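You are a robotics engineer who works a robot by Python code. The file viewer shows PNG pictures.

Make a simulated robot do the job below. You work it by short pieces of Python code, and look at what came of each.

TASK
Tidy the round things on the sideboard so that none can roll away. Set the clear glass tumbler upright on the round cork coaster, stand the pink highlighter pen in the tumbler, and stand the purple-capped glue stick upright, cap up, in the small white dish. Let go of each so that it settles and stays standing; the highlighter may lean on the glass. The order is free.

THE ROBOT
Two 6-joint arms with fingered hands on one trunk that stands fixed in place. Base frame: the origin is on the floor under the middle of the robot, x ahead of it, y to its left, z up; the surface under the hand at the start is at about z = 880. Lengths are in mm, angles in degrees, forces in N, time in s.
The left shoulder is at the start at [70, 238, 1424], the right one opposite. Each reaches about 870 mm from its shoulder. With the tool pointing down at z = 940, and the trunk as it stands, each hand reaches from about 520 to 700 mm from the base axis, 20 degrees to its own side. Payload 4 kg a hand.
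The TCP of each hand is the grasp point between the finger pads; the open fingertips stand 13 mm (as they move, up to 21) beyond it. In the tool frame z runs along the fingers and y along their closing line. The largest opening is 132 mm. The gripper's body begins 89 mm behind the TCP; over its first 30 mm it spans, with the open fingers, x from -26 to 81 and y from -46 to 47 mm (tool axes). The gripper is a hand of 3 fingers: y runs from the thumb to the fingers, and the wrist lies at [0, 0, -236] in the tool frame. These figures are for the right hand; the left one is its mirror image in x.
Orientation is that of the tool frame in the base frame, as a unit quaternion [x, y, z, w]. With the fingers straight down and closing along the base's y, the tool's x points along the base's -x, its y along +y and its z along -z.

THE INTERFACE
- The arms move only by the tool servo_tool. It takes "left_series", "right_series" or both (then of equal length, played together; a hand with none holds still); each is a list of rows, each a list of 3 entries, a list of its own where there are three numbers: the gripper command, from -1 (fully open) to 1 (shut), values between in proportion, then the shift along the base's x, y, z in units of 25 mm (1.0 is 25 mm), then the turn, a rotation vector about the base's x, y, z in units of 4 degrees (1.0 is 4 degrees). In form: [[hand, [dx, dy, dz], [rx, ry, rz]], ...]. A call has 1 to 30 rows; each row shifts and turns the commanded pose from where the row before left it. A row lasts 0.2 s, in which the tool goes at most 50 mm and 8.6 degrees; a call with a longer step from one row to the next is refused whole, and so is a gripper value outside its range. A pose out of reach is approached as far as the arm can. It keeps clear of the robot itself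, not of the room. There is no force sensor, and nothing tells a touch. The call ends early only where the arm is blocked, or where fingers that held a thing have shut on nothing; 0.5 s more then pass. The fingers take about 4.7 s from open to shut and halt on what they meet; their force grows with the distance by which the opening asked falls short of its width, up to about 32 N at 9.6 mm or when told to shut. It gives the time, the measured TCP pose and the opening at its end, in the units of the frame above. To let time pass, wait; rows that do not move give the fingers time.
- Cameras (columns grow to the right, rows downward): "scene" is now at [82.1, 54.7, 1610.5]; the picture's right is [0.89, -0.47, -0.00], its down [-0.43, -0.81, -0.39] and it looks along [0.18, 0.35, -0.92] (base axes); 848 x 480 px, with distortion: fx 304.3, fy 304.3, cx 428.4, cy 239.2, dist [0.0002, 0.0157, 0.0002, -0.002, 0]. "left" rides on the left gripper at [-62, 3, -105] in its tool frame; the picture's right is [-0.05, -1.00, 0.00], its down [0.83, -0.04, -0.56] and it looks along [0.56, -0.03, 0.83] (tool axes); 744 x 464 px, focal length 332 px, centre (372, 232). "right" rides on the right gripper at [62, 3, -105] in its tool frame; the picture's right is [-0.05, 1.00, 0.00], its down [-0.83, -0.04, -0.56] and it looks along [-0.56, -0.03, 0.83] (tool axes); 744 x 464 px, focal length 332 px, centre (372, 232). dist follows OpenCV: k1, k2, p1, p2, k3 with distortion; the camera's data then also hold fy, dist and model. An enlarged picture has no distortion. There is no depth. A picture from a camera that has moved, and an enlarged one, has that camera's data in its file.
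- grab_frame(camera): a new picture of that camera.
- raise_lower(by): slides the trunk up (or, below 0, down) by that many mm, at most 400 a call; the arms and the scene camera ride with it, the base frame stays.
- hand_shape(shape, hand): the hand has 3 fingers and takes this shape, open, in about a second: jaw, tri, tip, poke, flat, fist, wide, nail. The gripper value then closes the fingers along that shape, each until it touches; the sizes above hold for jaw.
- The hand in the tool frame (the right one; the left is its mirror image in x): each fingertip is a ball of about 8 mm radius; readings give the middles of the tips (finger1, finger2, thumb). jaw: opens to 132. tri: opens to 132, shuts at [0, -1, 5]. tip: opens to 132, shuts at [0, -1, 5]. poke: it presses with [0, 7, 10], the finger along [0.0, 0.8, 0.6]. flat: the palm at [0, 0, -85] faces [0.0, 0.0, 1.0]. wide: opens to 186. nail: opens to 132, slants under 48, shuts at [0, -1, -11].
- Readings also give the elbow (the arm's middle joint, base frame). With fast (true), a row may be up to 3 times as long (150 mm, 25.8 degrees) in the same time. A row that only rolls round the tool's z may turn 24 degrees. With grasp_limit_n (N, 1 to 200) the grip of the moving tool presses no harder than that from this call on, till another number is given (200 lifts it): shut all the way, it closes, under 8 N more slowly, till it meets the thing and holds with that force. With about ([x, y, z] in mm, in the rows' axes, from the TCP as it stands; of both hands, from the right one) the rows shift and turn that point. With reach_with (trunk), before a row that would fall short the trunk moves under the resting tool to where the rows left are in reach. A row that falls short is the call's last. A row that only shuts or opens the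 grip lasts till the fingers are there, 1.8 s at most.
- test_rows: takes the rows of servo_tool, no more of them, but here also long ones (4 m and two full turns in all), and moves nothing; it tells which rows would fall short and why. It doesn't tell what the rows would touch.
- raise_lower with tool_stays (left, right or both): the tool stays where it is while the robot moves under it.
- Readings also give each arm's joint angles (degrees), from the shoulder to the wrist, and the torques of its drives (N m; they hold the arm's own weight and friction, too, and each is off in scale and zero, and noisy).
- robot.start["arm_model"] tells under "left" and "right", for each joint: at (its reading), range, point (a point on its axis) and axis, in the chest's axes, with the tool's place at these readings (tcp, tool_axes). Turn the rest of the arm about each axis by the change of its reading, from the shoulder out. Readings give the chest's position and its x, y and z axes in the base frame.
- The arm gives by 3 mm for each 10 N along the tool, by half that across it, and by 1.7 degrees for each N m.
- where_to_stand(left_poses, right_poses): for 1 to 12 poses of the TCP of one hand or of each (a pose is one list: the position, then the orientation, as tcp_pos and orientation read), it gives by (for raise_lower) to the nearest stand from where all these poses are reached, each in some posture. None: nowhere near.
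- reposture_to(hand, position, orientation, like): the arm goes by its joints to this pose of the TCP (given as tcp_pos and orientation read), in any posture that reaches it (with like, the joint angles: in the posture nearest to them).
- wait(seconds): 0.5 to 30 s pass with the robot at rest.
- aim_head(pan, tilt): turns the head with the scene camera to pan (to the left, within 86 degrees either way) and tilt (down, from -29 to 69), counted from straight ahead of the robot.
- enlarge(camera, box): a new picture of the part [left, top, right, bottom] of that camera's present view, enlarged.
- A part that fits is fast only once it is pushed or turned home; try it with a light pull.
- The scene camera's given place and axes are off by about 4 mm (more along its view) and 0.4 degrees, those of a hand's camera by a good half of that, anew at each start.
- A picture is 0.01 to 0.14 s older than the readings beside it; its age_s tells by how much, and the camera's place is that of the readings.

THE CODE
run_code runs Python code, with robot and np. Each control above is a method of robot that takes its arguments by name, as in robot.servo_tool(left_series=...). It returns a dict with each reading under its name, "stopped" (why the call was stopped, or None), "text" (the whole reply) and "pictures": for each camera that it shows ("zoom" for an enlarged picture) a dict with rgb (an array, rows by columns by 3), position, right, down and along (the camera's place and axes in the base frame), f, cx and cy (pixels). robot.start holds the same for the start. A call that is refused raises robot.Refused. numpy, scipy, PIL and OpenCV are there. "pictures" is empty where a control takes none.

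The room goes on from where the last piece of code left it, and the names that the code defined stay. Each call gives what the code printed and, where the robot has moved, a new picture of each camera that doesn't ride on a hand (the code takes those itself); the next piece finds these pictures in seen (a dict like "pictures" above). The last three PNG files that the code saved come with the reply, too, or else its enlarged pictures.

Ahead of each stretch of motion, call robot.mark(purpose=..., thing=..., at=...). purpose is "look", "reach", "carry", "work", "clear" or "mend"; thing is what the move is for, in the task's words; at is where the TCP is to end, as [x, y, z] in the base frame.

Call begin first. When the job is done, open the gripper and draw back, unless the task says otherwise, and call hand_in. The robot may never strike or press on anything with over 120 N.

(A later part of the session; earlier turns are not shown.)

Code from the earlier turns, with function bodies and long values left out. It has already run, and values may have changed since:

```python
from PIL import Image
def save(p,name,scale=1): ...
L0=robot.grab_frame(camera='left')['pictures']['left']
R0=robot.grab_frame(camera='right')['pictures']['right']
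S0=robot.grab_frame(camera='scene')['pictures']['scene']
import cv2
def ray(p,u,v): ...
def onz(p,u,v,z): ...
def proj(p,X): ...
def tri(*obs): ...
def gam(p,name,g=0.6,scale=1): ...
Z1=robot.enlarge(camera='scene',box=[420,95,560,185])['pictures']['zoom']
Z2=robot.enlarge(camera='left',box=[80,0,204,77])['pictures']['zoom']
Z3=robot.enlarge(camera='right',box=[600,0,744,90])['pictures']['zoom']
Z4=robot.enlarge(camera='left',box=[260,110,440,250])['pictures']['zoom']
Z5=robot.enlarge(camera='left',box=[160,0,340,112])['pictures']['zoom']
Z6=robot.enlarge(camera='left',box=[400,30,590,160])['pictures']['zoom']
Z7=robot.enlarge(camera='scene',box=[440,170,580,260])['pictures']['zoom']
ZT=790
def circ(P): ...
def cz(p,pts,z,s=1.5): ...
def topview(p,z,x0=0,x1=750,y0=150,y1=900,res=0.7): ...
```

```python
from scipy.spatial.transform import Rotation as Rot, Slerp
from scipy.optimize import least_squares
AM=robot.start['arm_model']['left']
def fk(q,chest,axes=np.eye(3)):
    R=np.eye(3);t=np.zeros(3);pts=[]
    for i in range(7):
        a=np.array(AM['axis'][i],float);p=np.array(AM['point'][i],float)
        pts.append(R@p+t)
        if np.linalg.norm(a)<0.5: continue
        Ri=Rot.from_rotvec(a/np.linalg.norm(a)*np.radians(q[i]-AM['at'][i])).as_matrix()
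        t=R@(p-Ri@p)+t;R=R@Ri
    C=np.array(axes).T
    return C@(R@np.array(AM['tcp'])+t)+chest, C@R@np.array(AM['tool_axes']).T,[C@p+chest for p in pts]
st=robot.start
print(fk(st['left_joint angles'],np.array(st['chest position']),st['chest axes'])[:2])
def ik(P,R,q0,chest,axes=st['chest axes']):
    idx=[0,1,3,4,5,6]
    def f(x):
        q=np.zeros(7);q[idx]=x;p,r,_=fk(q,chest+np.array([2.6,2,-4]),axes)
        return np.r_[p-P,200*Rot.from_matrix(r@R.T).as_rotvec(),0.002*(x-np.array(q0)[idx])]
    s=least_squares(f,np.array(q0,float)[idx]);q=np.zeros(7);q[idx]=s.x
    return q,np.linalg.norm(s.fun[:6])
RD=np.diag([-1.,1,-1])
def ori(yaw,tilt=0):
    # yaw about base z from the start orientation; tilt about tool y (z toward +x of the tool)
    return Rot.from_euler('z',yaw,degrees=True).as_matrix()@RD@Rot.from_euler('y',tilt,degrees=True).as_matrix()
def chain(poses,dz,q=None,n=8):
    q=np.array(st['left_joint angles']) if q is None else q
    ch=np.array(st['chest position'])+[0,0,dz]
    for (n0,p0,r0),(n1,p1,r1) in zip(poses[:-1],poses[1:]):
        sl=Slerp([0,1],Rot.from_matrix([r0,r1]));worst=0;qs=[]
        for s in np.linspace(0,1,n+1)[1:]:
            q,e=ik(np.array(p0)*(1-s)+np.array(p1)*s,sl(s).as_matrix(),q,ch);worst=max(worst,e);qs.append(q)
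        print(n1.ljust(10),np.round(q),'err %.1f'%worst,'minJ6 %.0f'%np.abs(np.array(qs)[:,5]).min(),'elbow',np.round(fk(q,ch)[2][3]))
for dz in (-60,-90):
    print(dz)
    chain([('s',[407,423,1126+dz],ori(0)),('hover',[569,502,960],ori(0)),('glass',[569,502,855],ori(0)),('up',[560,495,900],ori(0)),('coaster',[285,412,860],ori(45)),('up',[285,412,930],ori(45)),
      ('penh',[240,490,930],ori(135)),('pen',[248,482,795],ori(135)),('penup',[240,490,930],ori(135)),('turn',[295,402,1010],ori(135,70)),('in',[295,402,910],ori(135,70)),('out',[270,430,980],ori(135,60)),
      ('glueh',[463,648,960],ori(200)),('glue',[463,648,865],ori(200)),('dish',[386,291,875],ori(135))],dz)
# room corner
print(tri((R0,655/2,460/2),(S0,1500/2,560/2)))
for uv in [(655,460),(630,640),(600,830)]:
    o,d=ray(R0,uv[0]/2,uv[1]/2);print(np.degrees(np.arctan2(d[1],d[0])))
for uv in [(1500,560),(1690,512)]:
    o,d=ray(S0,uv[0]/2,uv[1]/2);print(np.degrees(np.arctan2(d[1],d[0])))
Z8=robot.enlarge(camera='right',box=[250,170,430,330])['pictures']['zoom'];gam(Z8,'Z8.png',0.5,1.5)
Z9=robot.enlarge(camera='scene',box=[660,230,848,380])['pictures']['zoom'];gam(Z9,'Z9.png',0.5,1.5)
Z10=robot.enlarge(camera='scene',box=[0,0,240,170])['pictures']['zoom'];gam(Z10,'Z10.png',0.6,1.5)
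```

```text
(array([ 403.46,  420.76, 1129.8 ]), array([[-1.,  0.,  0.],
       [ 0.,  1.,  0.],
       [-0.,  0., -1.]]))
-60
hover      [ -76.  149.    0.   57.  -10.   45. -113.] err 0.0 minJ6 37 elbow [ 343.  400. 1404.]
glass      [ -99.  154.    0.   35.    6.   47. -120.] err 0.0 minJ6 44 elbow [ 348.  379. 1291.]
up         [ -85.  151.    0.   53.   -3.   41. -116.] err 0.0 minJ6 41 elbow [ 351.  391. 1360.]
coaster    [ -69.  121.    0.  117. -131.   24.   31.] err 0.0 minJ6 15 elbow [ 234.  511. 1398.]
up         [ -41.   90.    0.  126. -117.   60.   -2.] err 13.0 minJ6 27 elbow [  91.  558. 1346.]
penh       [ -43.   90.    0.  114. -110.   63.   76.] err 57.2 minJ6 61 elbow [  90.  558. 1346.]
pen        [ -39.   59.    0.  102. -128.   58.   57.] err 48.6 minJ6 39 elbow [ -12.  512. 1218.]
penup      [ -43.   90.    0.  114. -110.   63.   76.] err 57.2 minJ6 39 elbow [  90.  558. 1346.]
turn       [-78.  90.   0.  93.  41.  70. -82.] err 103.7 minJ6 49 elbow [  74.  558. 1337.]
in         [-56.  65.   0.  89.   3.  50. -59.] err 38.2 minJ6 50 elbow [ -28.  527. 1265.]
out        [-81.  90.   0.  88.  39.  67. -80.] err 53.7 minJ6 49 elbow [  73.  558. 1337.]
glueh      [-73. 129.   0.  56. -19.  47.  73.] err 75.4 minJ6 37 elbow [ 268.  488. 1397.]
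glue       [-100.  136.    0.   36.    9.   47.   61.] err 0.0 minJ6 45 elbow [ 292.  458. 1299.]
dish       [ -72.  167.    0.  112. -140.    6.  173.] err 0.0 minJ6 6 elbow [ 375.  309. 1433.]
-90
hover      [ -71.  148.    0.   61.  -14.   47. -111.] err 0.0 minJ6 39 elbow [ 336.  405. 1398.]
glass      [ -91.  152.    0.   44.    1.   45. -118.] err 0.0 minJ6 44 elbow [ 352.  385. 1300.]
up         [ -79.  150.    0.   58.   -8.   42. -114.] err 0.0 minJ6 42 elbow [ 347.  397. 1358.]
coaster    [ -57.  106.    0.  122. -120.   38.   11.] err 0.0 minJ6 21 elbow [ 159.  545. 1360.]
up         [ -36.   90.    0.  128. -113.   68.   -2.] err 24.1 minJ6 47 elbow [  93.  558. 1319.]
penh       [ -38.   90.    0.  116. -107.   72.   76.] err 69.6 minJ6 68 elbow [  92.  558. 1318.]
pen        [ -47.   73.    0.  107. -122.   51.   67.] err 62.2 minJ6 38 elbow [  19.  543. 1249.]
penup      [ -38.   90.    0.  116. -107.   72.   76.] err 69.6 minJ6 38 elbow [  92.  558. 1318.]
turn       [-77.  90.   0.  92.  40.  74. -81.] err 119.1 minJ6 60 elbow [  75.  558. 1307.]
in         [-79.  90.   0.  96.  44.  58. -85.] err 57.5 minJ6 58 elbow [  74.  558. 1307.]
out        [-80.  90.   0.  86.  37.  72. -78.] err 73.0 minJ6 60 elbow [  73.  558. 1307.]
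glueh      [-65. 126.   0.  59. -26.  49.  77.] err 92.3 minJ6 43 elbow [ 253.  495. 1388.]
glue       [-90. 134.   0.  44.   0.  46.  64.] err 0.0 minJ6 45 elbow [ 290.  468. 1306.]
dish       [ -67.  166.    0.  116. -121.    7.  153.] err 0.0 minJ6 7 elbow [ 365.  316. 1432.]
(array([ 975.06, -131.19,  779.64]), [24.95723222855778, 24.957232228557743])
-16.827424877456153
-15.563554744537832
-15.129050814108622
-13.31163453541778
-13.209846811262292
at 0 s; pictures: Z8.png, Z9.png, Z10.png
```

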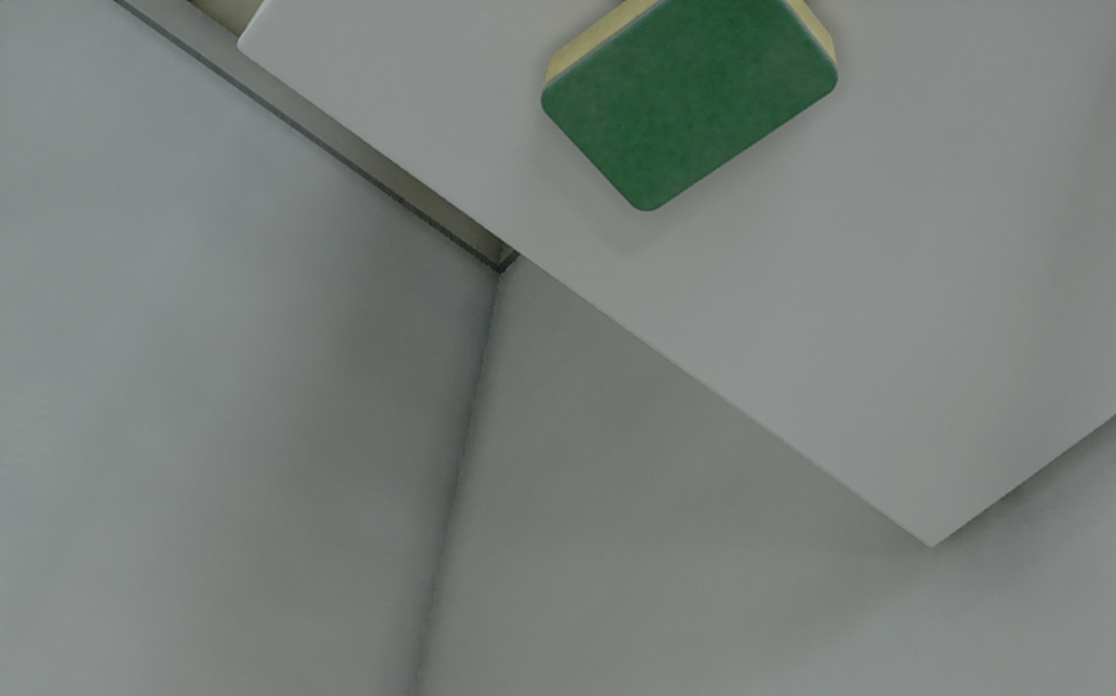

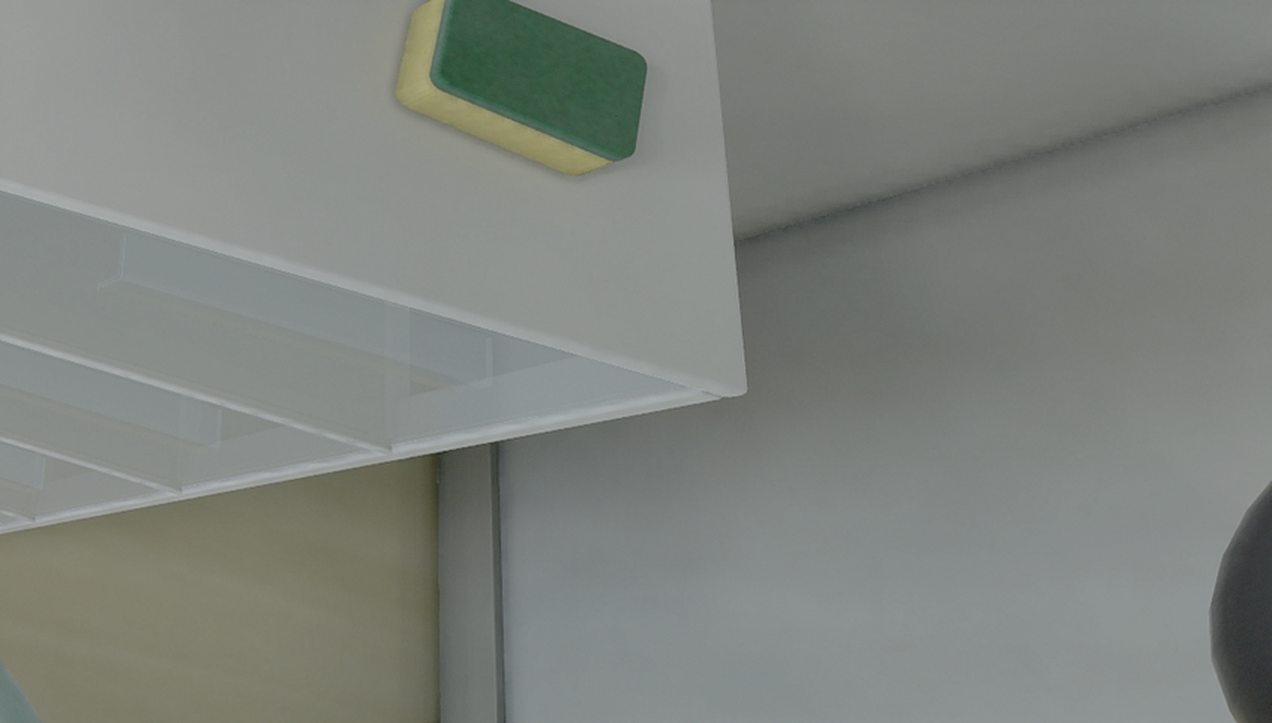

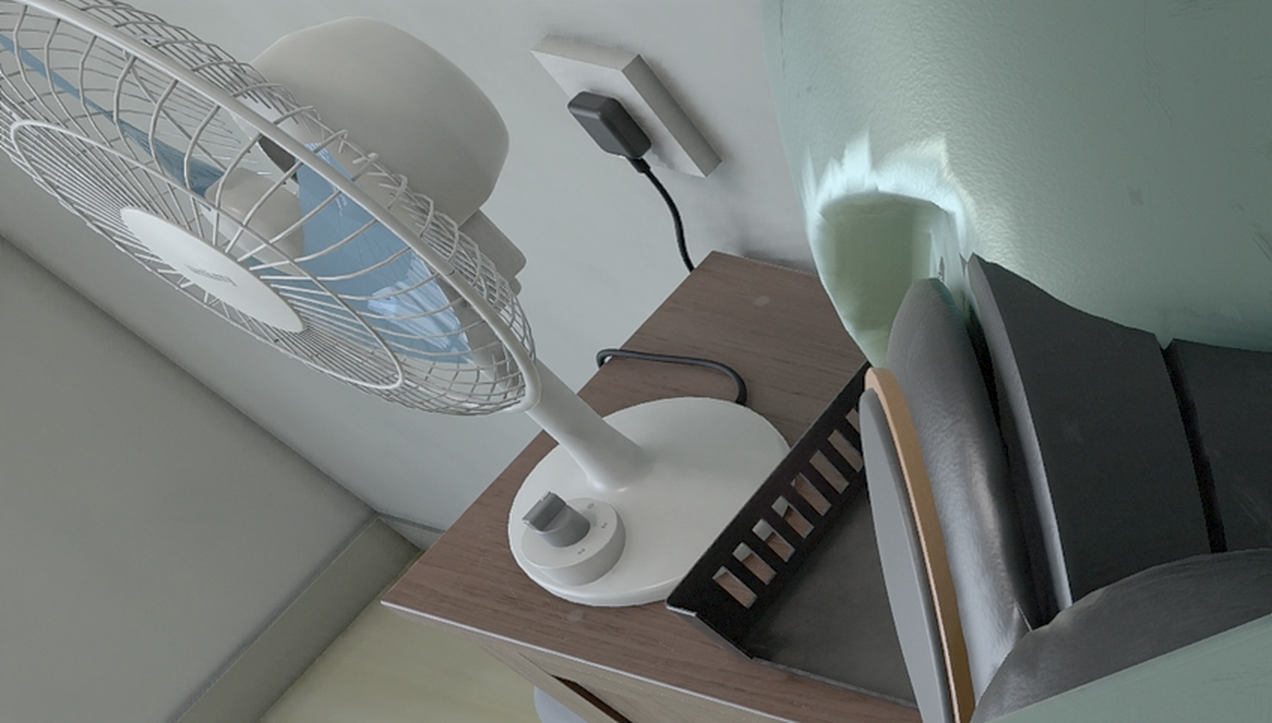

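```python
f=onz(Z9,438/1.5,600/1.5,0);print('floor line',f,(f[0]-f[1])/2**.5)
for h in (60,80,100,120):
    t=onz(Z9,494/1.5,600/1.5,h);c=onz(Z8,500/1.5,272/1.5,h);c2=onz(Z10,378/1.5,513/1.5,h);c3=onz(Z7,690/1.5,590/1.5,h)
    print(h,(t[0]-t[1])/2**.5,c,c[:2].sum(),c2,c2[:2].sum(),c3,c3[:2].sum())
print('back edge',[ (lambda p:(p,p[:2].sum()))(onz(*a,ZT)) for a in [(Z1,977/1.5,453/1.5),(Z1,150/1.5,249/1.5),(Z10,714/1.5,252/1.5),(Z2,0,320/1.5)]])
print('floor at back',onz(Z7,675/1.5,606/1.5,0)[:2].sum())
print('drawer top',tri((R0,852/2,590/2),(S0,1472/2,357/2)),tri((R0,535/2,358/2),(S0,1497/2,624/2)))
ch=np.array(st['chest position'])
for nm,P in (('glass',[569,502,980]),('glue',[463,648,980])):
  for yaw in (-45,0,45,135,200):
    for q0 in ([35,30,0,60,30,-80,0],[35,30,0,60,-150,80,0]):
        q,e=ik(np.array(P),ori(yaw),q0,ch);print(nm,yaw,np.round((q+180)%360-180),round(e,1))
def quat(R): return Rot.from_matrix(R).as_quat().tolist()
for P,R in [([569,502,855],ori(0)),([463,648,865],ori(200)),([248,482,795],ori(135)),([185,544,795],ori(135)),([386,291,870],ori(135))]:
    print(P,robot.where_to_stand(left_poses=[P+quat(R)])['text'])
print(robot.test_rows(left_series=[[-1,[(569-407.5)/25,(502-423.5)/25,(980-1126)/25],[0,0,0]],[-1,[0,0,-5],[0,0,0]]])['text'])
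```

```text
floor line [1216.92 -469.29    0.  ] 1192.3301802829512
60 1201.1286937190719 [1456.72 -252.78   60.  ] 1203.9366606562473 [-1193.33  2398.64    60.  ] 1205.3082249883137 [803.24 386.95  60.  ] 1190.18828304917
80 1185.8851726882488 [1443.56 -248.78   80.  ] 1194.7798261422167 [-1176.88  2368.4     80.  ] 1191.525468135836 [793.94 382.66  80.  ] 1176.6005593078069
100 1170.6416516574254 [1430.4  -244.78  100.  ] 1185.6229916281864 [-1160.43  2338.17   100.  ] 1177.7427112833589 [784.64 378.37 100.  ] 1163.0128355664438
120 1155.3981306266026 [1417.24 -240.77  120.  ] 1176.466157114156 [-1143.97  2307.93   120.  ] 1163.9599544308817 [775.34 374.09 120.  ] 1149.4251118250809
back edge [(array([697.46, 481.71, 790.  ]), np.float64(1179.1789694429187)), (array([444.95, 738.52, 790.  ]), np.float64(1183.470635395038)), (array([-295.09, 1485.75,  790.  ]), np.float64(1190.6530050802899)), (array([428.99, 757.66, 790.  ]), np.float64(1186.652553148816))]
floor at back 1209.3650931491288
drawer top (array([1083.7 ,   94.17,  876.4 ]), [4.872622643033446, 4.87262264303348]) (array([ 815.38, -183.48,  862.38]), [4.2978131890887346, 4.297813189088768])
glass -45 [ 39.  29.   0.  51.  22. -94.  27.] 0.0
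glass -45 [  39.   29.    0.   51. -158.   94. -153.] 0.0
glass 0 [ 39.  29.   0.  51.  22. -94.  72.] 0.0
glass 0 [  39.   29.    0.   51. -158.   94. -108.] 0.0
glass 45 [ 39.  29.   0.  51.  22. -94. 117.] 0.0
glass 45 [  39.   29.    0.   51. -158.   94.  -63.] 0.0
glass 135 [  39.   29.    0.   51.   22.  -94. -153.] 0.0
glass 135 [  39.   29.    0.   51. -158.   94.   27.] 0.0
glass 200 [ 39.  29.   0.  51.  22. -94. -88.] 0.0
glass 200 [  39.   29.    0.   51. -158.   94.   92.] 0.0
glue -45 [ 28.  48.   0.  50.  41. -89.  16.] 0.0
glue -45 [  28.   48.    0.   50. -139.   89. -164.] 0.0
glue 0 [ 28.  48.   0.  50.  41. -89.  61.] 0.0
glue 0 [  28.   48.    0.   50. -139.   89. -119.] 0.0
glue 45 [ 28.  48.   0.  50.  41. -89. 106.] 0.0
glue 45 [  28.   48.    0.   50. -139.   89.  -74.] 0.0
glue 135 [  28.   48.    0.   50.   41.  -89. -164.] 0.0
glue 135 [  28.   48.    0.   50. -139.   89.   16.] 0.0
glue 200 [ 28.  48.   0.  50.  41. -89. -99.] 0.0
glue 200 [  28.   48.    0.   50. -139.   89.   81.] 0.0
[569, 502, 855] by: -300.0
[463, 648, 865] by: -300.0
[248, 482, 795] by: 0.0
[185, 544, 795] by: 0.0
[386, 291, 870] by: 0.0
left hand would fall short: row 1, 2 (row 1: joint 1, 2 at its end (1 is at the shoulder); short by 68.0 mm and 0.0 degrees; the last pose is in reach with the trunk moved by -150.0 mm; with reach_with the robot looks for a place from which the rows are in reach)
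left fingertips at the last pose, as now bent (base frame): [[580.0, 575.0, 852.0], [556.0, 575.0, 852.0], [568.0, 426.0, 853.0]]
at 0 s; pictures: scene
```

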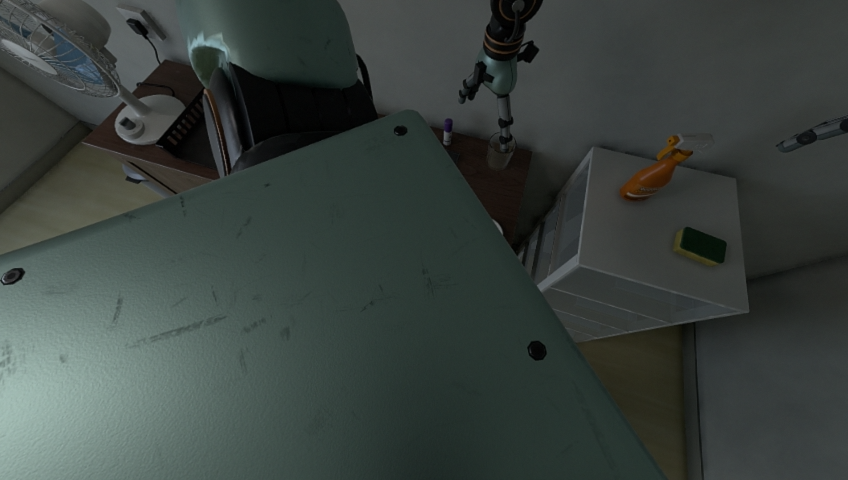

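```python
RNG=np.array(AM['range'])
def chain2(poses,q,n=10):
    q=np.array(q,float);ch0=np.array(st['chest position'])
    q,e=ik(np.array(poses[0][1],float),poses[0][2],q,ch0+[0,0,poses[0][3]]);print(poses[0][0].ljust(10),np.round(q),round(e,1))
    for (n0,p0,r0,d0),(n1,p1,r1,d1) in zip(poses[:-1],poses[1:]):
        sl=Slerp([0,1],Rot.from_matrix([r0,r1]));worst=0;qs=[]
        for s in np.linspace(0,1,n+1)[1:]:
            ch=ch0+[0,0,d0*(1-s)+d1*s]
            q,e=ik(np.array(p0)*(1-s)+np.array(p1)*s,sl(s).as_matrix(),q,ch);worst=max(worst,e);qs.append(q)
        qs=np.array(qs);m=np.minimum(qs-RNG[:,0],RNG[:,1]-qs).min(0);m[2]=999
        print(n1.ljust(10),np.round(q),'err %.1f'%worst,'minJ6 %.0f'%np.abs(qs[:,5]).min(),'margin %.0f J%d'%(m.min(),m.argmin()+1),'elbow',np.round(fk(q,ch)[2][3]))
    return q
plan=[('hover',[569,502,980],ori(0),0),('glass',[569,502,855],ori(0),-60),('up',[555,495,890],ori(0),-60),('coaster',[285,412,890],ori(0),-60),('coaster',[285,412,860],ori(0),-60),('up',[285,412,920],ori(0),0),
      ('penh',[230,480,920],ori(-90),0),('penh',[240,490,860],ori(-225),0),('pen',[248,482,805],ori(-225),0),('penup',[240,490,860],ori(-225),0),('turn',[295,412,1010],ori(-180,70),0),('in',[295,412,910],ori(-180,70),0),('out',[260,412,980],ori(-180,60),0),
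      ('glueh',[463,648,960],ori(-135,8),0),('glue',[463,648,865],ori(-135,8),-30),('dish',[386,291,875],ori(-180,8),-30)]
chain2(plan,[39,29,0,51,22,-94,72])
plan=[('hover',[569,502,980],ori(45),0),('glass',[569,502,855],ori(90),-60),('up',[555,495,890],ori(90),-60),('coaster',[285,412,890],ori(135),-60),('coaster',[285,412,860],ori(135),-60),('up',[285,412,920],ori(135),0),
      ('penh',[230,480,920],ori(135),0),('penh',[240,490,860],ori(-225),0),('pen',[248,482,805],ori(-225),0),('penup',[240,490,860],ori(-225),0),('turn',[295,412,1010],ori(-180,70),0),('in',[295,412,910],ori(-180,70),0),('out',[260,412,980],ori(-180,60),0),
      ('glueh',[463,648,960],ori(-135,8),0),('glue',[463,648,865],ori(-135,8),-30),('dish',[386,291,875],ori(120,8),-30)]
chain2(plan,[39,29,0,51,-158,94,-63])
```

```text
hover      [ 39.  29.   0.  51.  22. -94.  72.] 0.0
glass      [ 42.  26.   0.  35.  19. -81.  69.] err 0.0 minJ6 81 margin 22 J6 elbow [ 285.  379. 1174.]
up         [ 35.  29.   0.  53.  23. -91.  73.] err 0.0 minJ6 82 margin 24 J6 elbow [ 254.  391. 1152.]
coaster    [-39.  74.   0. 122.  56. -65. 124.] err 0.0 minJ6 65 margin 18 J6 elbow [  37.  545. 1279.]
coaster    [-33.  59.   0. 117.  48. -73. 114.] err 0.0 minJ6 67 margin 23 J4 elbow [   3.  511. 1210.]
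up         [-33.  59.   0. 117.  48. -73. 114.] err 0.0 minJ6 73 margin 27 J4 elbow [   3.  511. 1270.]
penh       [-57.  90.   0. 112.  61. -43.  36.] err 21.7 minJ6 43 margin 9 J1 elbow [  85.  558. 1401.]
penh       [-82. 116.   0. 103.  36. -12. -54.] err 17.7 minJ6 12 margin -16 J1 elbow [ 214.  524. 1416.]
pen        [-99. 134.   0.  92. -38. -11.  37.] err 0.0 minJ6 9 margin -33 J1 elbow [ 284.  467. 1361.]
penup      [-82. 116.   0. 103.  36. -12. -54.] err 0.0 minJ6 9 margin -32 J1 elbow [ 214.  524. 1416.]
turn       [-75.  64.   0. 119. -92. -48.  53.] err 30.9 minJ6 15 margin -22 J1 elbow [ -58.  526. 1361.]
in         [ -53.   34.    0.   98. -138.  -27.   81.] err 0.0 minJ6 27 margin -6 J1 elbow [-126.  417. 1243.]
out        [-81.  69.   0. 121. -83. -47.  49.] err 0.0 minJ6 27 margin -15 J1 elbow [ -40.  537. 1378.]
glueh      [-80. 130.   0.  60. 165. -29. -83.] err 33.5 minJ6 16 margin -21 J1 elbow [ 276.  483. 1434.]
glue       [-98. 137.   0.  46. 191. -30. -97.] err 0.0 minJ6 29 margin -32 J1 elbow [ 294.  458. 1334.]
dish       [-79. 167.   0. 113.   2. -19.  75.] err 0.0 minJ6 5 margin -25 J1 elbow [ 380.  310. 1429.]
hover      [  39.   29.    0.   51. -158.   94.  -63.] 0.0
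glass      [  42.   26.    0.   35. -161.   81.  -21.] err 0.0 minJ6 81 margin 3 J5 elbow [ 285.  379. 1174.]
up         [  35.   29.    0.   53. -157.   91.  -17.] err 0.0 minJ6 82 margin 4 J5 elbow [ 254.  391. 1152.]
coaster    [ -39.   74.    0.  122. -124.   65.   79.] err 0.0 minJ6 65 margin 11 J5 elbow [  36.  545. 1278.]
coaster    [ -33.   59.    0.  117. -132.   74.   69.] err 0.0 minJ6 67 margin 23 J4 elbow [   3.  511. 1210.]
up         [ -33.   59.    0.  117. -132.   74.   69.] err 0.0 minJ6 74 margin 27 J4 elbow [   3.  511. 1270.]
penh       [ -57.   90.    0.  112. -120.   43.   81.] err 21.7 minJ6 43 margin 9 J1 elbow [  85.  558. 1401.]
penh       [ -43.   64.    0.  103. -125.   54.   59.] err 17.6 minJ6 34 margin 5 J1 elbow [  -6.  524. 1300.]
pen        [ -31.   46.    0.   92. -135.   61.   47.] err 0.0 minJ6 55 margin 25 J1 elbow [ -20.  467. 1218.]
penup      [ -43.   64.    0.  103. -125.   54.   59.] err 0.0 minJ6 54 margin 23 J1 elbow [  -6.  524. 1300.]
turn       [ -75.   64.    0.  119. -272.   48.  233.] err 30.9 minJ6 16 margin -108 J5 elbow [ -59.  526. 1361.]
in         [ -53.   34.    0.   98. -318.   27.  261.] err 0.0 minJ6 27 margin -154 J5 elbow [-126.  417. 1243.]
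out        [ -81.   69.    0.  121. -263.   47.  229.] err 0.0 minJ6 27 margin -148 J5 elbow [ -40.  536. 1378.]
glueh      [-80. 130.   0.  60. -15.  29.  97.] err 33.4 minJ6 16 margin -82 J5 elbow [ 276.  483. 1434.]
glue       [-98. 137.   0.  46.  11.  30.  83.] err 0.0 minJ6 29 margin -32 J1 elbow [ 294.  458. 1334.]
dish       [ -78.  161.    0.  109. -204.   10.  215.] err 0.0 minJ6 1 margin -43 J7 elbow [ 371.  341. 1431.]
at 0 s; pictures: none, as the robot has not moved
```

```python
WALL=1198
def hand_pts(open_=84):
    P=[[x,y,z] for x in(-28,28) for y in(-open_,open_) for z in(13,-40)]+[[x,y,z] for x in(-28,28) for y in(-47,47) for z in(-89,-138)]+[[-90,y,z] for y in(-22,25) for z in(-89,-135)]
    P+=[[50*np.cos(a),50*np.sin(a),z] for a in np.linspace(0,6.28,12) for z in(-200,-270)]
    return np.array(P,float)
q0=np.array(st['left_joint angles'])
for P in ([430,560,1060],[410,560,1080]):
    q1,e=ik(np.array(P,float),ori(200),[28,48,0,50,-139,89,81],ch);print(P,q1,e)
    for s in np.linspace(0,1,9):
        p,r,pts=fk(q0*(1-s)+q1*s,ch+[2.6,2,-4],st['chest axes']);H=hand_pts()@r.T+p
        print('  ',np.round(p),r[:,2],'wall %.0f'%((WALL-H[:,:2].sum(1).max())/2**.5),'low %.0f'%H[:,2].min())
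D=-90
plan=[('hover',[430,560,1060],ori(200),0),('low',[430,560,970],ori(200),D),('glueh',[463,648,920],ori(200),D),('glue',[463,648,868],ori(200),D),('up',[455,630,915],ori(200),D),('dishh',[386,295,915],ori(180),D),('dish',[386,295,873],ori(180),D),('dishh',[386,310,930],ori(180),D),
('glassh',[569,502,930],ori(180),D),('glass',[569,502,858],ori(180),D),('up',[555,495,895],ori(180),D),('coaster',[285,412,885],ori(135),D),('coaster',[285,412,863],ori(135),D),('up',[285,412,1013],ori(135),60),
      ('penh',[235,490,920],ori(135),60),('pen',[248,482,805],ori(135),60),('penup',[230,500,860],ori(135),60),('mid',[220,490,960],ori(135,35),60),('turn',[295,402,1010],ori(135,70),60),('in',[295,402,910],ori(135,70),60),('out',[230,470,980],ori(135,60),60)]
chain2(plan,[28,48,0,50,-139,89,81])
Z=robot.enlarge(camera='scene',box=[420,0,600,160])['pictures']['zoom'];gam(Z,'Z.png',0.6,1.5)
```

```text
[430, 560, 1060] [   5.96   63.3     0.     88.41 -116.83   95.25  108.58] 0.00021841807969953387
   [ 406.  423. 1126.] [ 0.  0. -1.] wall 180 low 1113
   [ 421.  455. 1133.] [ 0.05  0.02 -1.  ] wall 140 low 1118
   [ 430.  486. 1136.] [ 0.09  0.04 -1.  ] wall 116 low 1118
   [ 435.  514. 1134.] [ 0.1   0.06 -0.99] wall 98 low 1112
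   [ 436.  538. 1128.] [ 0.11  0.07 -0.99] wall 73 low 1103
   [ 435.  555. 1116.] [ 0.1   0.07 -0.99] wall 58 low 1093
   [ 433.  565. 1100.] [ 0.08  0.06 -1.  ] wall 52 low 1079
   [ 431.  567. 1081.] [ 0.04  0.04 -1.  ] wall 59 low 1064
   [ 430.  560. 1060.] [-0. -0. -1.] wall 86 low 1047
[410, 560, 1080] [  -4.61   76.49    0.     93.7  -103.77   86.26  113.61] 0.0005603750850865054
   [ 406.  423. 1126.] [ 0.  0. -1.] wall 180 low 1113
   [ 415.  447. 1130.] [ 0.03  0.01 -1.  ] wall 147 low 1116
   [ 421.  471. 1131.] [ 0.05  0.03 -1.  ] wall 129 low 1115
   [ 425.  494. 1130.] [ 0.06  0.04 -1.  ] wall 115 low 1111
   [ 425.  514. 1126.] [ 0.07  0.04 -1.  ] wall 98 low 1106
   [ 423.  532. 1118.] [ 0.06  0.04 -1.  ] wall 84 low 1099
   [ 420.  545. 1108.] [ 0.05  0.03 -1.  ] wall 76 low 1090
   [ 415.  555. 1095.] [ 0.03  0.02 -1.  ] wall 78 low 1080
   [ 410.  560. 1080.] [-0. -0. -1.] wall 100 low 1067
hover      [   6.   63.    0.   88. -117.   95.  109.] 0.0
low        [   6.   63.    0.   88. -117.   95.  109.] err 0.0 minJ6 95 margin 20 J6 elbow [ 113.  524. 1196.]
glueh      [  27.   51.    0.   54. -136.   93.   83.] err 0.0 minJ6 93 margin 19 J6 elbow [ 188.  485. 1169.]
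glue       [  29.   46.    0.   45. -141.   85.   79.] err 0.0 minJ6 85 margin 23 J6 elbow [ 202.  470. 1158.]
up         [  21.   52.    0.   62. -133.   93.   88.] err 0.0 minJ6 86 margin 22 J6 elbow [ 168.  490. 1163.]
dishh      [  -0.   17.    0.  121. -160.  119.  100.] err 0.0 minJ6 93 margin -4 J6 elbow [  97.  334. 1030.]
dish       [  -3.   15.    0.  116. -164.  111.   97.] err 0.0 minJ6 111 margin -3 J6 elbow [  82.  322. 1025.]
dishh      [   0.   23.    0.  122. -153.  119.  104.] err 0.0 minJ6 112 margin -4 J6 elbow [ 101.  363. 1041.]
glassh     [  40.   31.    0.   57. -157.  100.   74.] err 0.0 minJ6 100 margin -2 J6 elbow [ 268.  401. 1143.]
glass      [  40.   28.    0.   45. -159.   88.   71.] err 0.0 minJ6 88 margin 5 J5 elbow [ 274.  386. 1138.]
up         [  35.   30.    0.   59. -155.   97.   75.] err 0.0 minJ6 89 margin 5 J5 elbow [ 251.  399. 1125.]
coaster    [ -44.   90.    0.  124. -118.   56.   88.] err 6.7 minJ6 56 margin 13 J5 elbow [  90.  558. 1315.]
coaster    [ -40.   76.    0.  122. -123.   64.   80.] err 5.7 minJ6 53 margin 20 J4 elbow [  43.  549. 1259.]
up         [ -40.   76.    0.  122. -123.   64.   80.] err 0.0 minJ6 64 margin 22 J4 elbow [  43.  549. 1409.]
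penh       [ -44.   65.    0.  103. -125.   53.   60.] err 0.0 minJ6 53 margin 21 J1 elbow [  -6.  527. 1366.]
pen        [ -22.   36.    0.   78. -140.   58.   37.] err 0.0 minJ6 55 margin 24 J5 elbow [  -3.  424. 1234.]
penup      [ -34.   48.    0.   90. -132.   57.   45.] err 0.0 minJ6 57 margin 24 J5 elbow [ -24.  477. 1291.]
mid        [-81.  90.   0.  89.  33.  32. -76.] err 11.5 minJ6 13 margin -15 J1 elbow [  73.  558. 1457.]
turn       [-50.  58.   0.  85.  -8.  51. -52.] err 8.5 minJ6 34 margin -15 J1 elbow [ -42.  509. 1353.]
in         [-26.  38.   0.  56. -36.  66. -46.] err 0.0 minJ6 52 margin 19 J1 elbow [ -15.  434. 1245.]
out        [-57.  63.   0.  76.  -5.  55. -56.] err 0.0 minJ6 55 margin 9 J1 elbow [ -40.  522. 1380.]
at 0 s; pictures: Z.png
```

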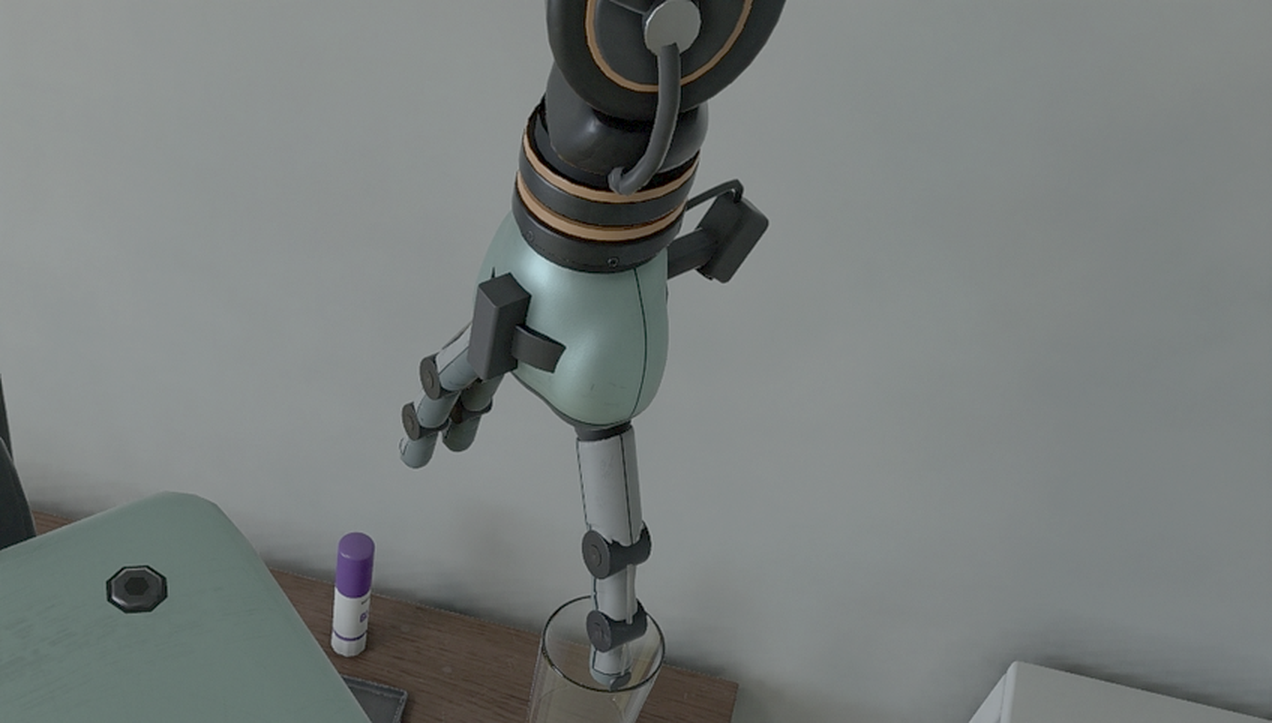

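```python
def ony(p,u,v,y):
    o,d=ray(p,u,v); return o+d*(y-o[1])/d[1]
T0=np.array(st['left_tcp_pos'])
for n,(u,v) in dict(boxtop=(503,291),boxc=(497,327),boxlow=(490,365),cam=(735,237),camtop=(760,215),stem=(555,360)).items():
    print(n,RD.T@(ony(Z,u/1.5,v/1.5,423.5)-T0))
for pt in ([0,0,-236],[0,0,-180],[0,0,-138],[0,0,-89],[0,-75,4],[12,74,4],[-12,74,4],[26,0,-105],[-62,3,-105],[45,0,-105],[45,20,-105],[45,-20,-105]):
    print(pt,proj(Z,RD@np.array(pt)+T0)*1.5, 'mm/px',((RD@np.array(pt)+T0-Z['position'])@Z['along'])/Z['f']/1.5)
def lean(az,t):
    # lean the tool so that the wrist moves toward azimuth az
    a=np.radians(az);return Rot.from_rotvec(np.radians(t)*np.array([-np.sin(a),np.cos(a),0])).as_matrix()
for dz in (-40,-60,-90):
    for az,t in ((0,0),(90,2),(90,3),(135,3),(135,4),(110,4)):
        o=[]
        for z in (873,910):
            q,e=ik(np.array([386,294,z]),lean(az,t)@ori(150),[-3,15,0,116,-164,111,97],ch+[0,0,dz]);o.append(np.round(q[4:6],1))
        print(dz,az,t,o)
for dz in (-40,-50,-60):
    for az,t in ((0,0),(225,3)):
        print(dz,t,ik(np.array([463,648,868]),lean(az,t)@ori(200),[29,46,0,45,-141,85,79],ch+[0,0,dz]),ik(np.array([569,502,858]),lean(az,t)@ori(200),[29,46,0,45,-141,85,79],ch+[0,0,dz]))
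```

```text
boxtop [  33.61    0.   -131.91]
boxc [  33.53    0.   -117.2 ]
boxlow [  33.76    0.   -100.9 ]
cam [ -74.84    0.   -116.14]
camtop [ -84.4     0.   -121.85]
stem [  1.98   0.   -90.86]
[0, 0, -236] [[653.63 -64.45]] mm/px 0.2991619892531286
[0, 0, -180] [[610.81 127.38]] mm/px 0.3363620325291212
[0, 0, -138] [[584.42 245.55]] mm/px 0.3642620649861157
[0, 0, -89] [[558.33 362.4 ]] mm/px 0.39681210285260926
[0, -75, 4] [[609.25 654.32]] mm/px 0.43989551732842885
[12, 74, 4] [[415.13 441.97]] mm/px 0.4754796350391288
[-12, 74, 4] [[458.52 424.6 ]] mm/px 0.4785937754697249
[26, 0, -105] [[508.93 348.91]] mm/px 0.38280986692632274
[-62, 3, -105] [[695.   269.66]] mm/px 0.3949761909913809
[45, 0, -105] [[466.32 365.6 ]] mm/px 0.3803445057521007
[45, 20, -105] [[439.53 332.6 ]] mm/px 0.38532990010458373
[45, -20, -105] [[493.82 399.48]] mm/px 0.3753591113996178
-40 0 0 [array([-167.,  103.]), array([-164.7,  109.3])]
-40 90 2 [array([-163.1,  102.3]), array([-160.5,  108.4])]
-40 90 3 [array([-161.1,  101.9]), array([-158.4,  107.9])]
-40 135 3 [array([-162.6,   99.9]), array([-159.9,  106. ])]
-40 135 4 [array([-161.1,   98.8]), array([-158.4,  104.8])]
-40 110 4 [array([-159.5,  100. ]), array([-156.6,  105.9])]
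-60 0 0 [array([-165.8,  106.4]), array([-163.3,  112.7])]
-60 90 2 [array([-161.7,  105.6]), array([-158.8,  111.7])]
-60 90 3 [array([-159.7,  105.1]), array([-156.6,  111. ])]
-60 135 3 [array([-161.2,  103.2]), array([-158.2,  109.2])]
-60 135 4 [array([-159.7,  102. ]), array([-156.6,  107.9])]
-60 110 4 [array([-158. ,  103.2]), array([-154.8,  109. ])]
-90 0 0 [array([-163.8,  111.5]), array([-160.8,  117.8])]
-90 90 2 [array([-159.4,  110.5]), array([-155.9,  116.5])]
-90 90 3 [array([-157.3,  109.9]), array([-153.6,  115.8])]
-90 135 3 [array([-158.8,  108.1]), array([-155.2,  114. ])]
-90 135 4 [array([-157.2,  106.8]), array([-153.5,  112.6])]
-90 110 4 [array([-155.4,  107.9]), array([-151.6,  113.6])]
-40 0 (array([  35.69,   42.03,    0.  ,   29.11, -145.9 ,   75.92,   72.91]), np.float64(0.00017669767608825498)) (array([  45.18,   25.32,    0.  ,   27.28, -161.9 ,   76.05,   86.95]), np.float64(0.00024390561943508324))
-40 3 (array([  28.55,   43.16,    0.  ,   38.86, -142.83,   75.59,   77.22]), np.float64(3.678742874983944e-05)) (array([  39.31,   25.52,    0.  ,   37.24, -161.49,   77.34,   89.87]), np.float64(9.635932172747087e-05))
-50 0 (array([  33.64,   42.94,    0.  ,   33.46, -144.6 ,   78.29,   74.52]), np.float64(0.00010375754124172076)) (array([  43.35,   25.82,    0.  ,   32.15, -161.18,   79.11,   87.95]), np.float64(0.00015350042776301456))
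-50 3 (array([  27.28,   44.09,    0.  ,   41.95, -141.85,   77.38,   78.48]), np.float64(1.4157380128930349e-05)) (array([  38.31,   26.01,    0.  ,   40.59, -160.99,   79.7 ,   90.58]), np.float64(7.479817653582366e-05))
-60 0 (array([  32.1 ,   43.83,    0.  ,   37.01, -143.48,   80.32,   75.88]), np.float64(6.218640773327198e-05)) (array([  42.08,   26.3 ,    0.  ,   36.01, -160.59,   81.7 ,   88.77]), np.float64(0.00010950829705290518))
-60 3 (array([  26.23,   45.  ,    0.  ,   44.69, -140.92,   79.04,   79.61]), np.float64(1.0539750989460933e-05)) (array([  37.54,   26.48,    0.  ,   43.53, -160.52,   81.87,   91.21]), np.float64(6.246799729801033e-05))
at 0 s; pictures: none, as the robot has not moved
```

```python
robot.mark(purpose='look',thing='things on the sideboard',at=st['left_tcp_pos'])
r=robot.aim_head(pan=12,tilt=50)
print(r['text'])
S1=robot.grab_frame(camera='scene')['pictures']['scene'];print({k:v for k,v in S1.items() if k!='rgb'})
gam(S1,'S1.png',0.7,2)
```

```text
time: 1.6
left_tcp_pos: [407.5, 423.4, 1126.2]
left_orientation: [0.0, 1.0, -0.001, 0.0]
left_grip_width: 131.9
left_shape: jaw
left_fingertips: [[-12.1, 74.0, 4.3], [12.6, 73.6, 4.1], [0.0, -75.1, 3.6]]
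left_joint angles: [-26.5, 117.7, 0.0, 116.4, -77.6, 54.2, -61.0]
left_joint torques: [7.13, 13.63, 0.06, -2.09, -0.01, -0.04, 0.0]
left_elbow: [165.6, 521.5, 1545.8]
right_tcp_pos: [646.7, 8.4, 1279.9]
right_orientation: [0.0, 1.0, -0.001, -0.001]
right_grip_width: 131.8
right_shape: jaw
right_fingertips: [[12.1, 74.0, 5.3], [-11.4, 74.1, 4.3], [-0.1, -74.7, 3.9]]
right_joint angles: [83.8, -23.5, 0.0, 28.7, -2.6, -113.1, -67.6]
right_joint torques: [21.69, 0.2, 2.26, 3.96, 0.03, -0.2, -0.23]
right_elbow: [363.3, -110.5, 1424.2]
trunk travel left (down, up): [-870.0, 70.0]
chest position: [2.5, 1.8, 1424.5]
chest axes: [[1.0, 0.0, -0.003], [0.0, 1.0, -0.0016], [0.003, 0.0016, 1.0]]
head pan, tilt: [12.1, 50.0]
{'position': array([ 130.9,   19. , 1630.7]), 'right': array([ 0.21, -0.98,  0.  ]), 'down': array([-0.75, -0.16, -0.64]), 'along': array([ 0.63,  0.13, -0.77]), 'f': 304.3, 'cx': 428.4, 'cy': 239.2, 'fy': 304.3, 'dist': array([ 0.  ,  0.02,  0.  , -0.  ,  0.  ]), 'model': 'radial', 'age_s': 0.103}
at 2 s; pictures: scene, S1.png
```

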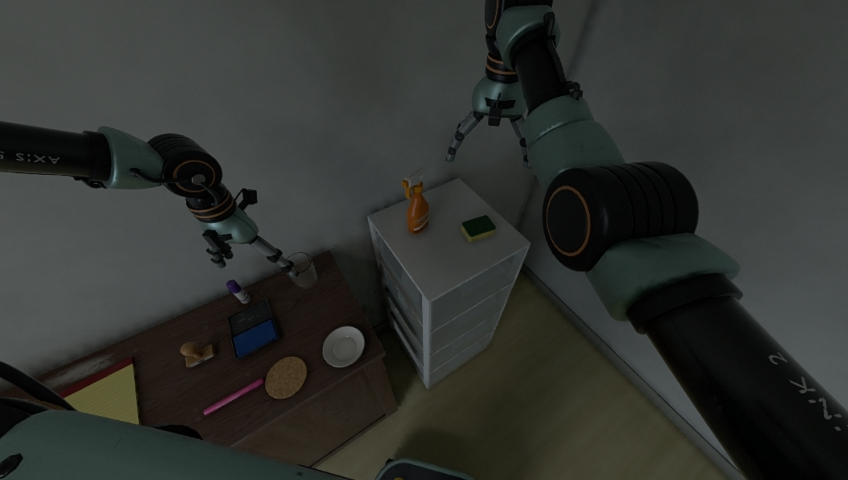

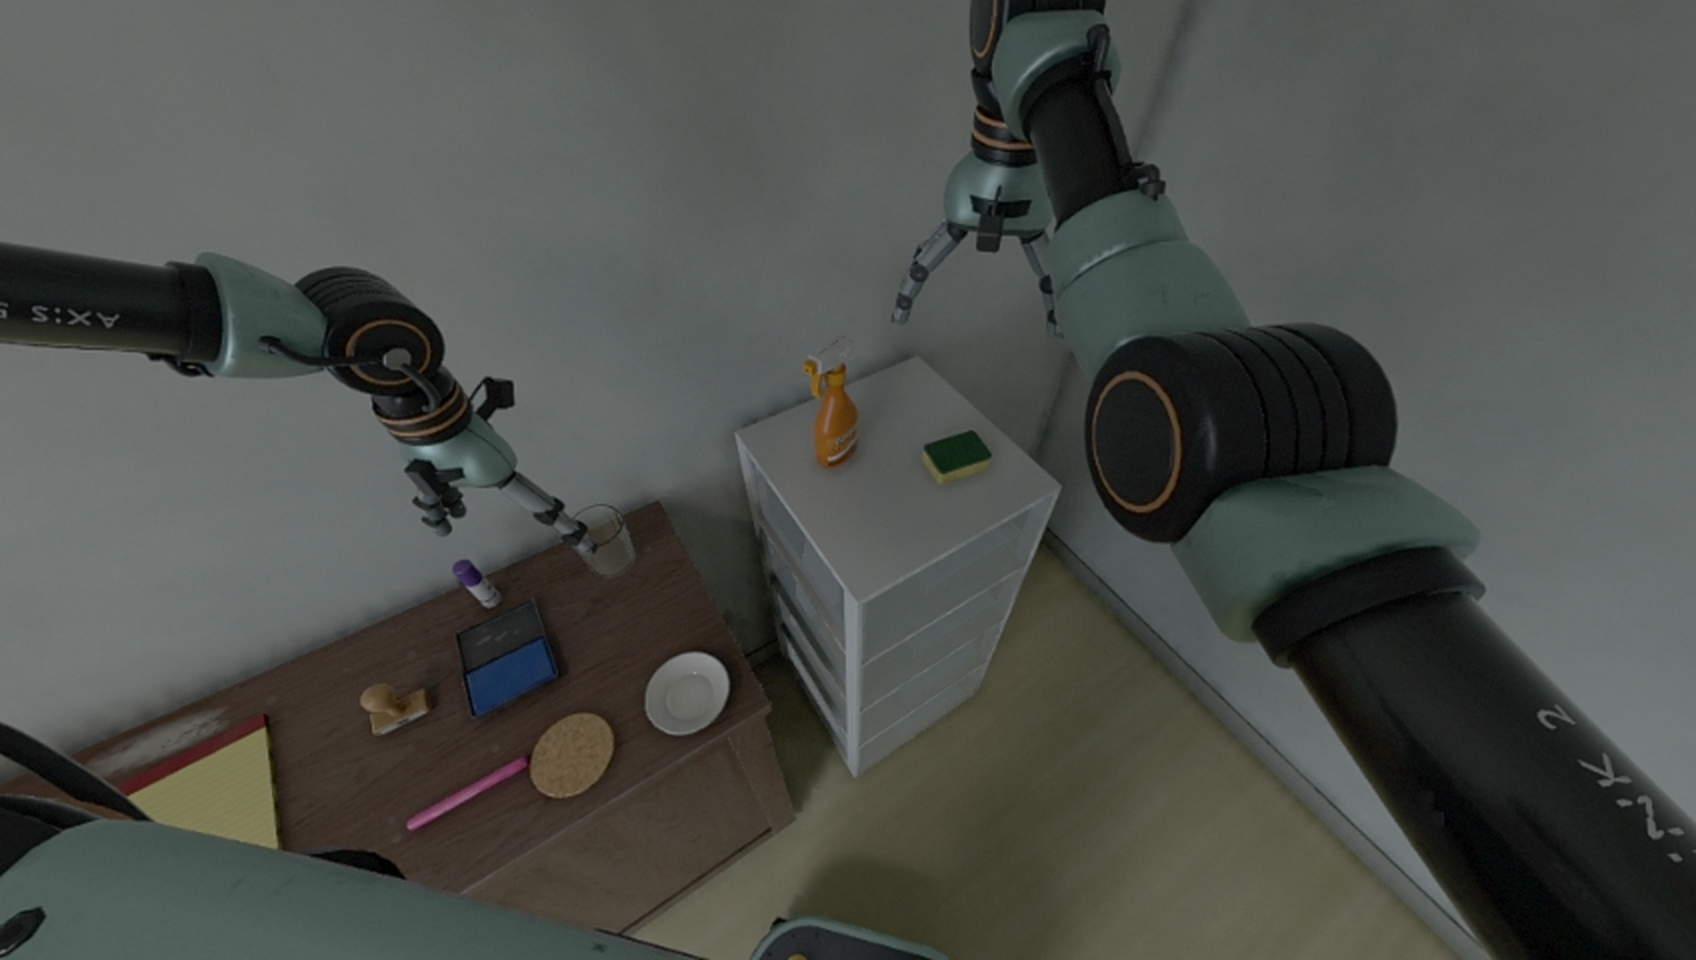

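```python
def zoom(cam,box,name=None,g=0.6,s=1.5):
    z=robot.enlarge(camera=cam,box=[int(b) for b in box])['pictures']['zoom']
    if name: gam(z,name,g,s)
    return z
A1=zoom('scene',[255,320,397,400],'A1.png')
A2=zoom('scene',[172,338,314,418],'A2.png')
A3=zoom('scene',[200,240,342,320],'A3.png')
```

```text
at 2 s; pictures: A1.png, A2.png, A3.png
```

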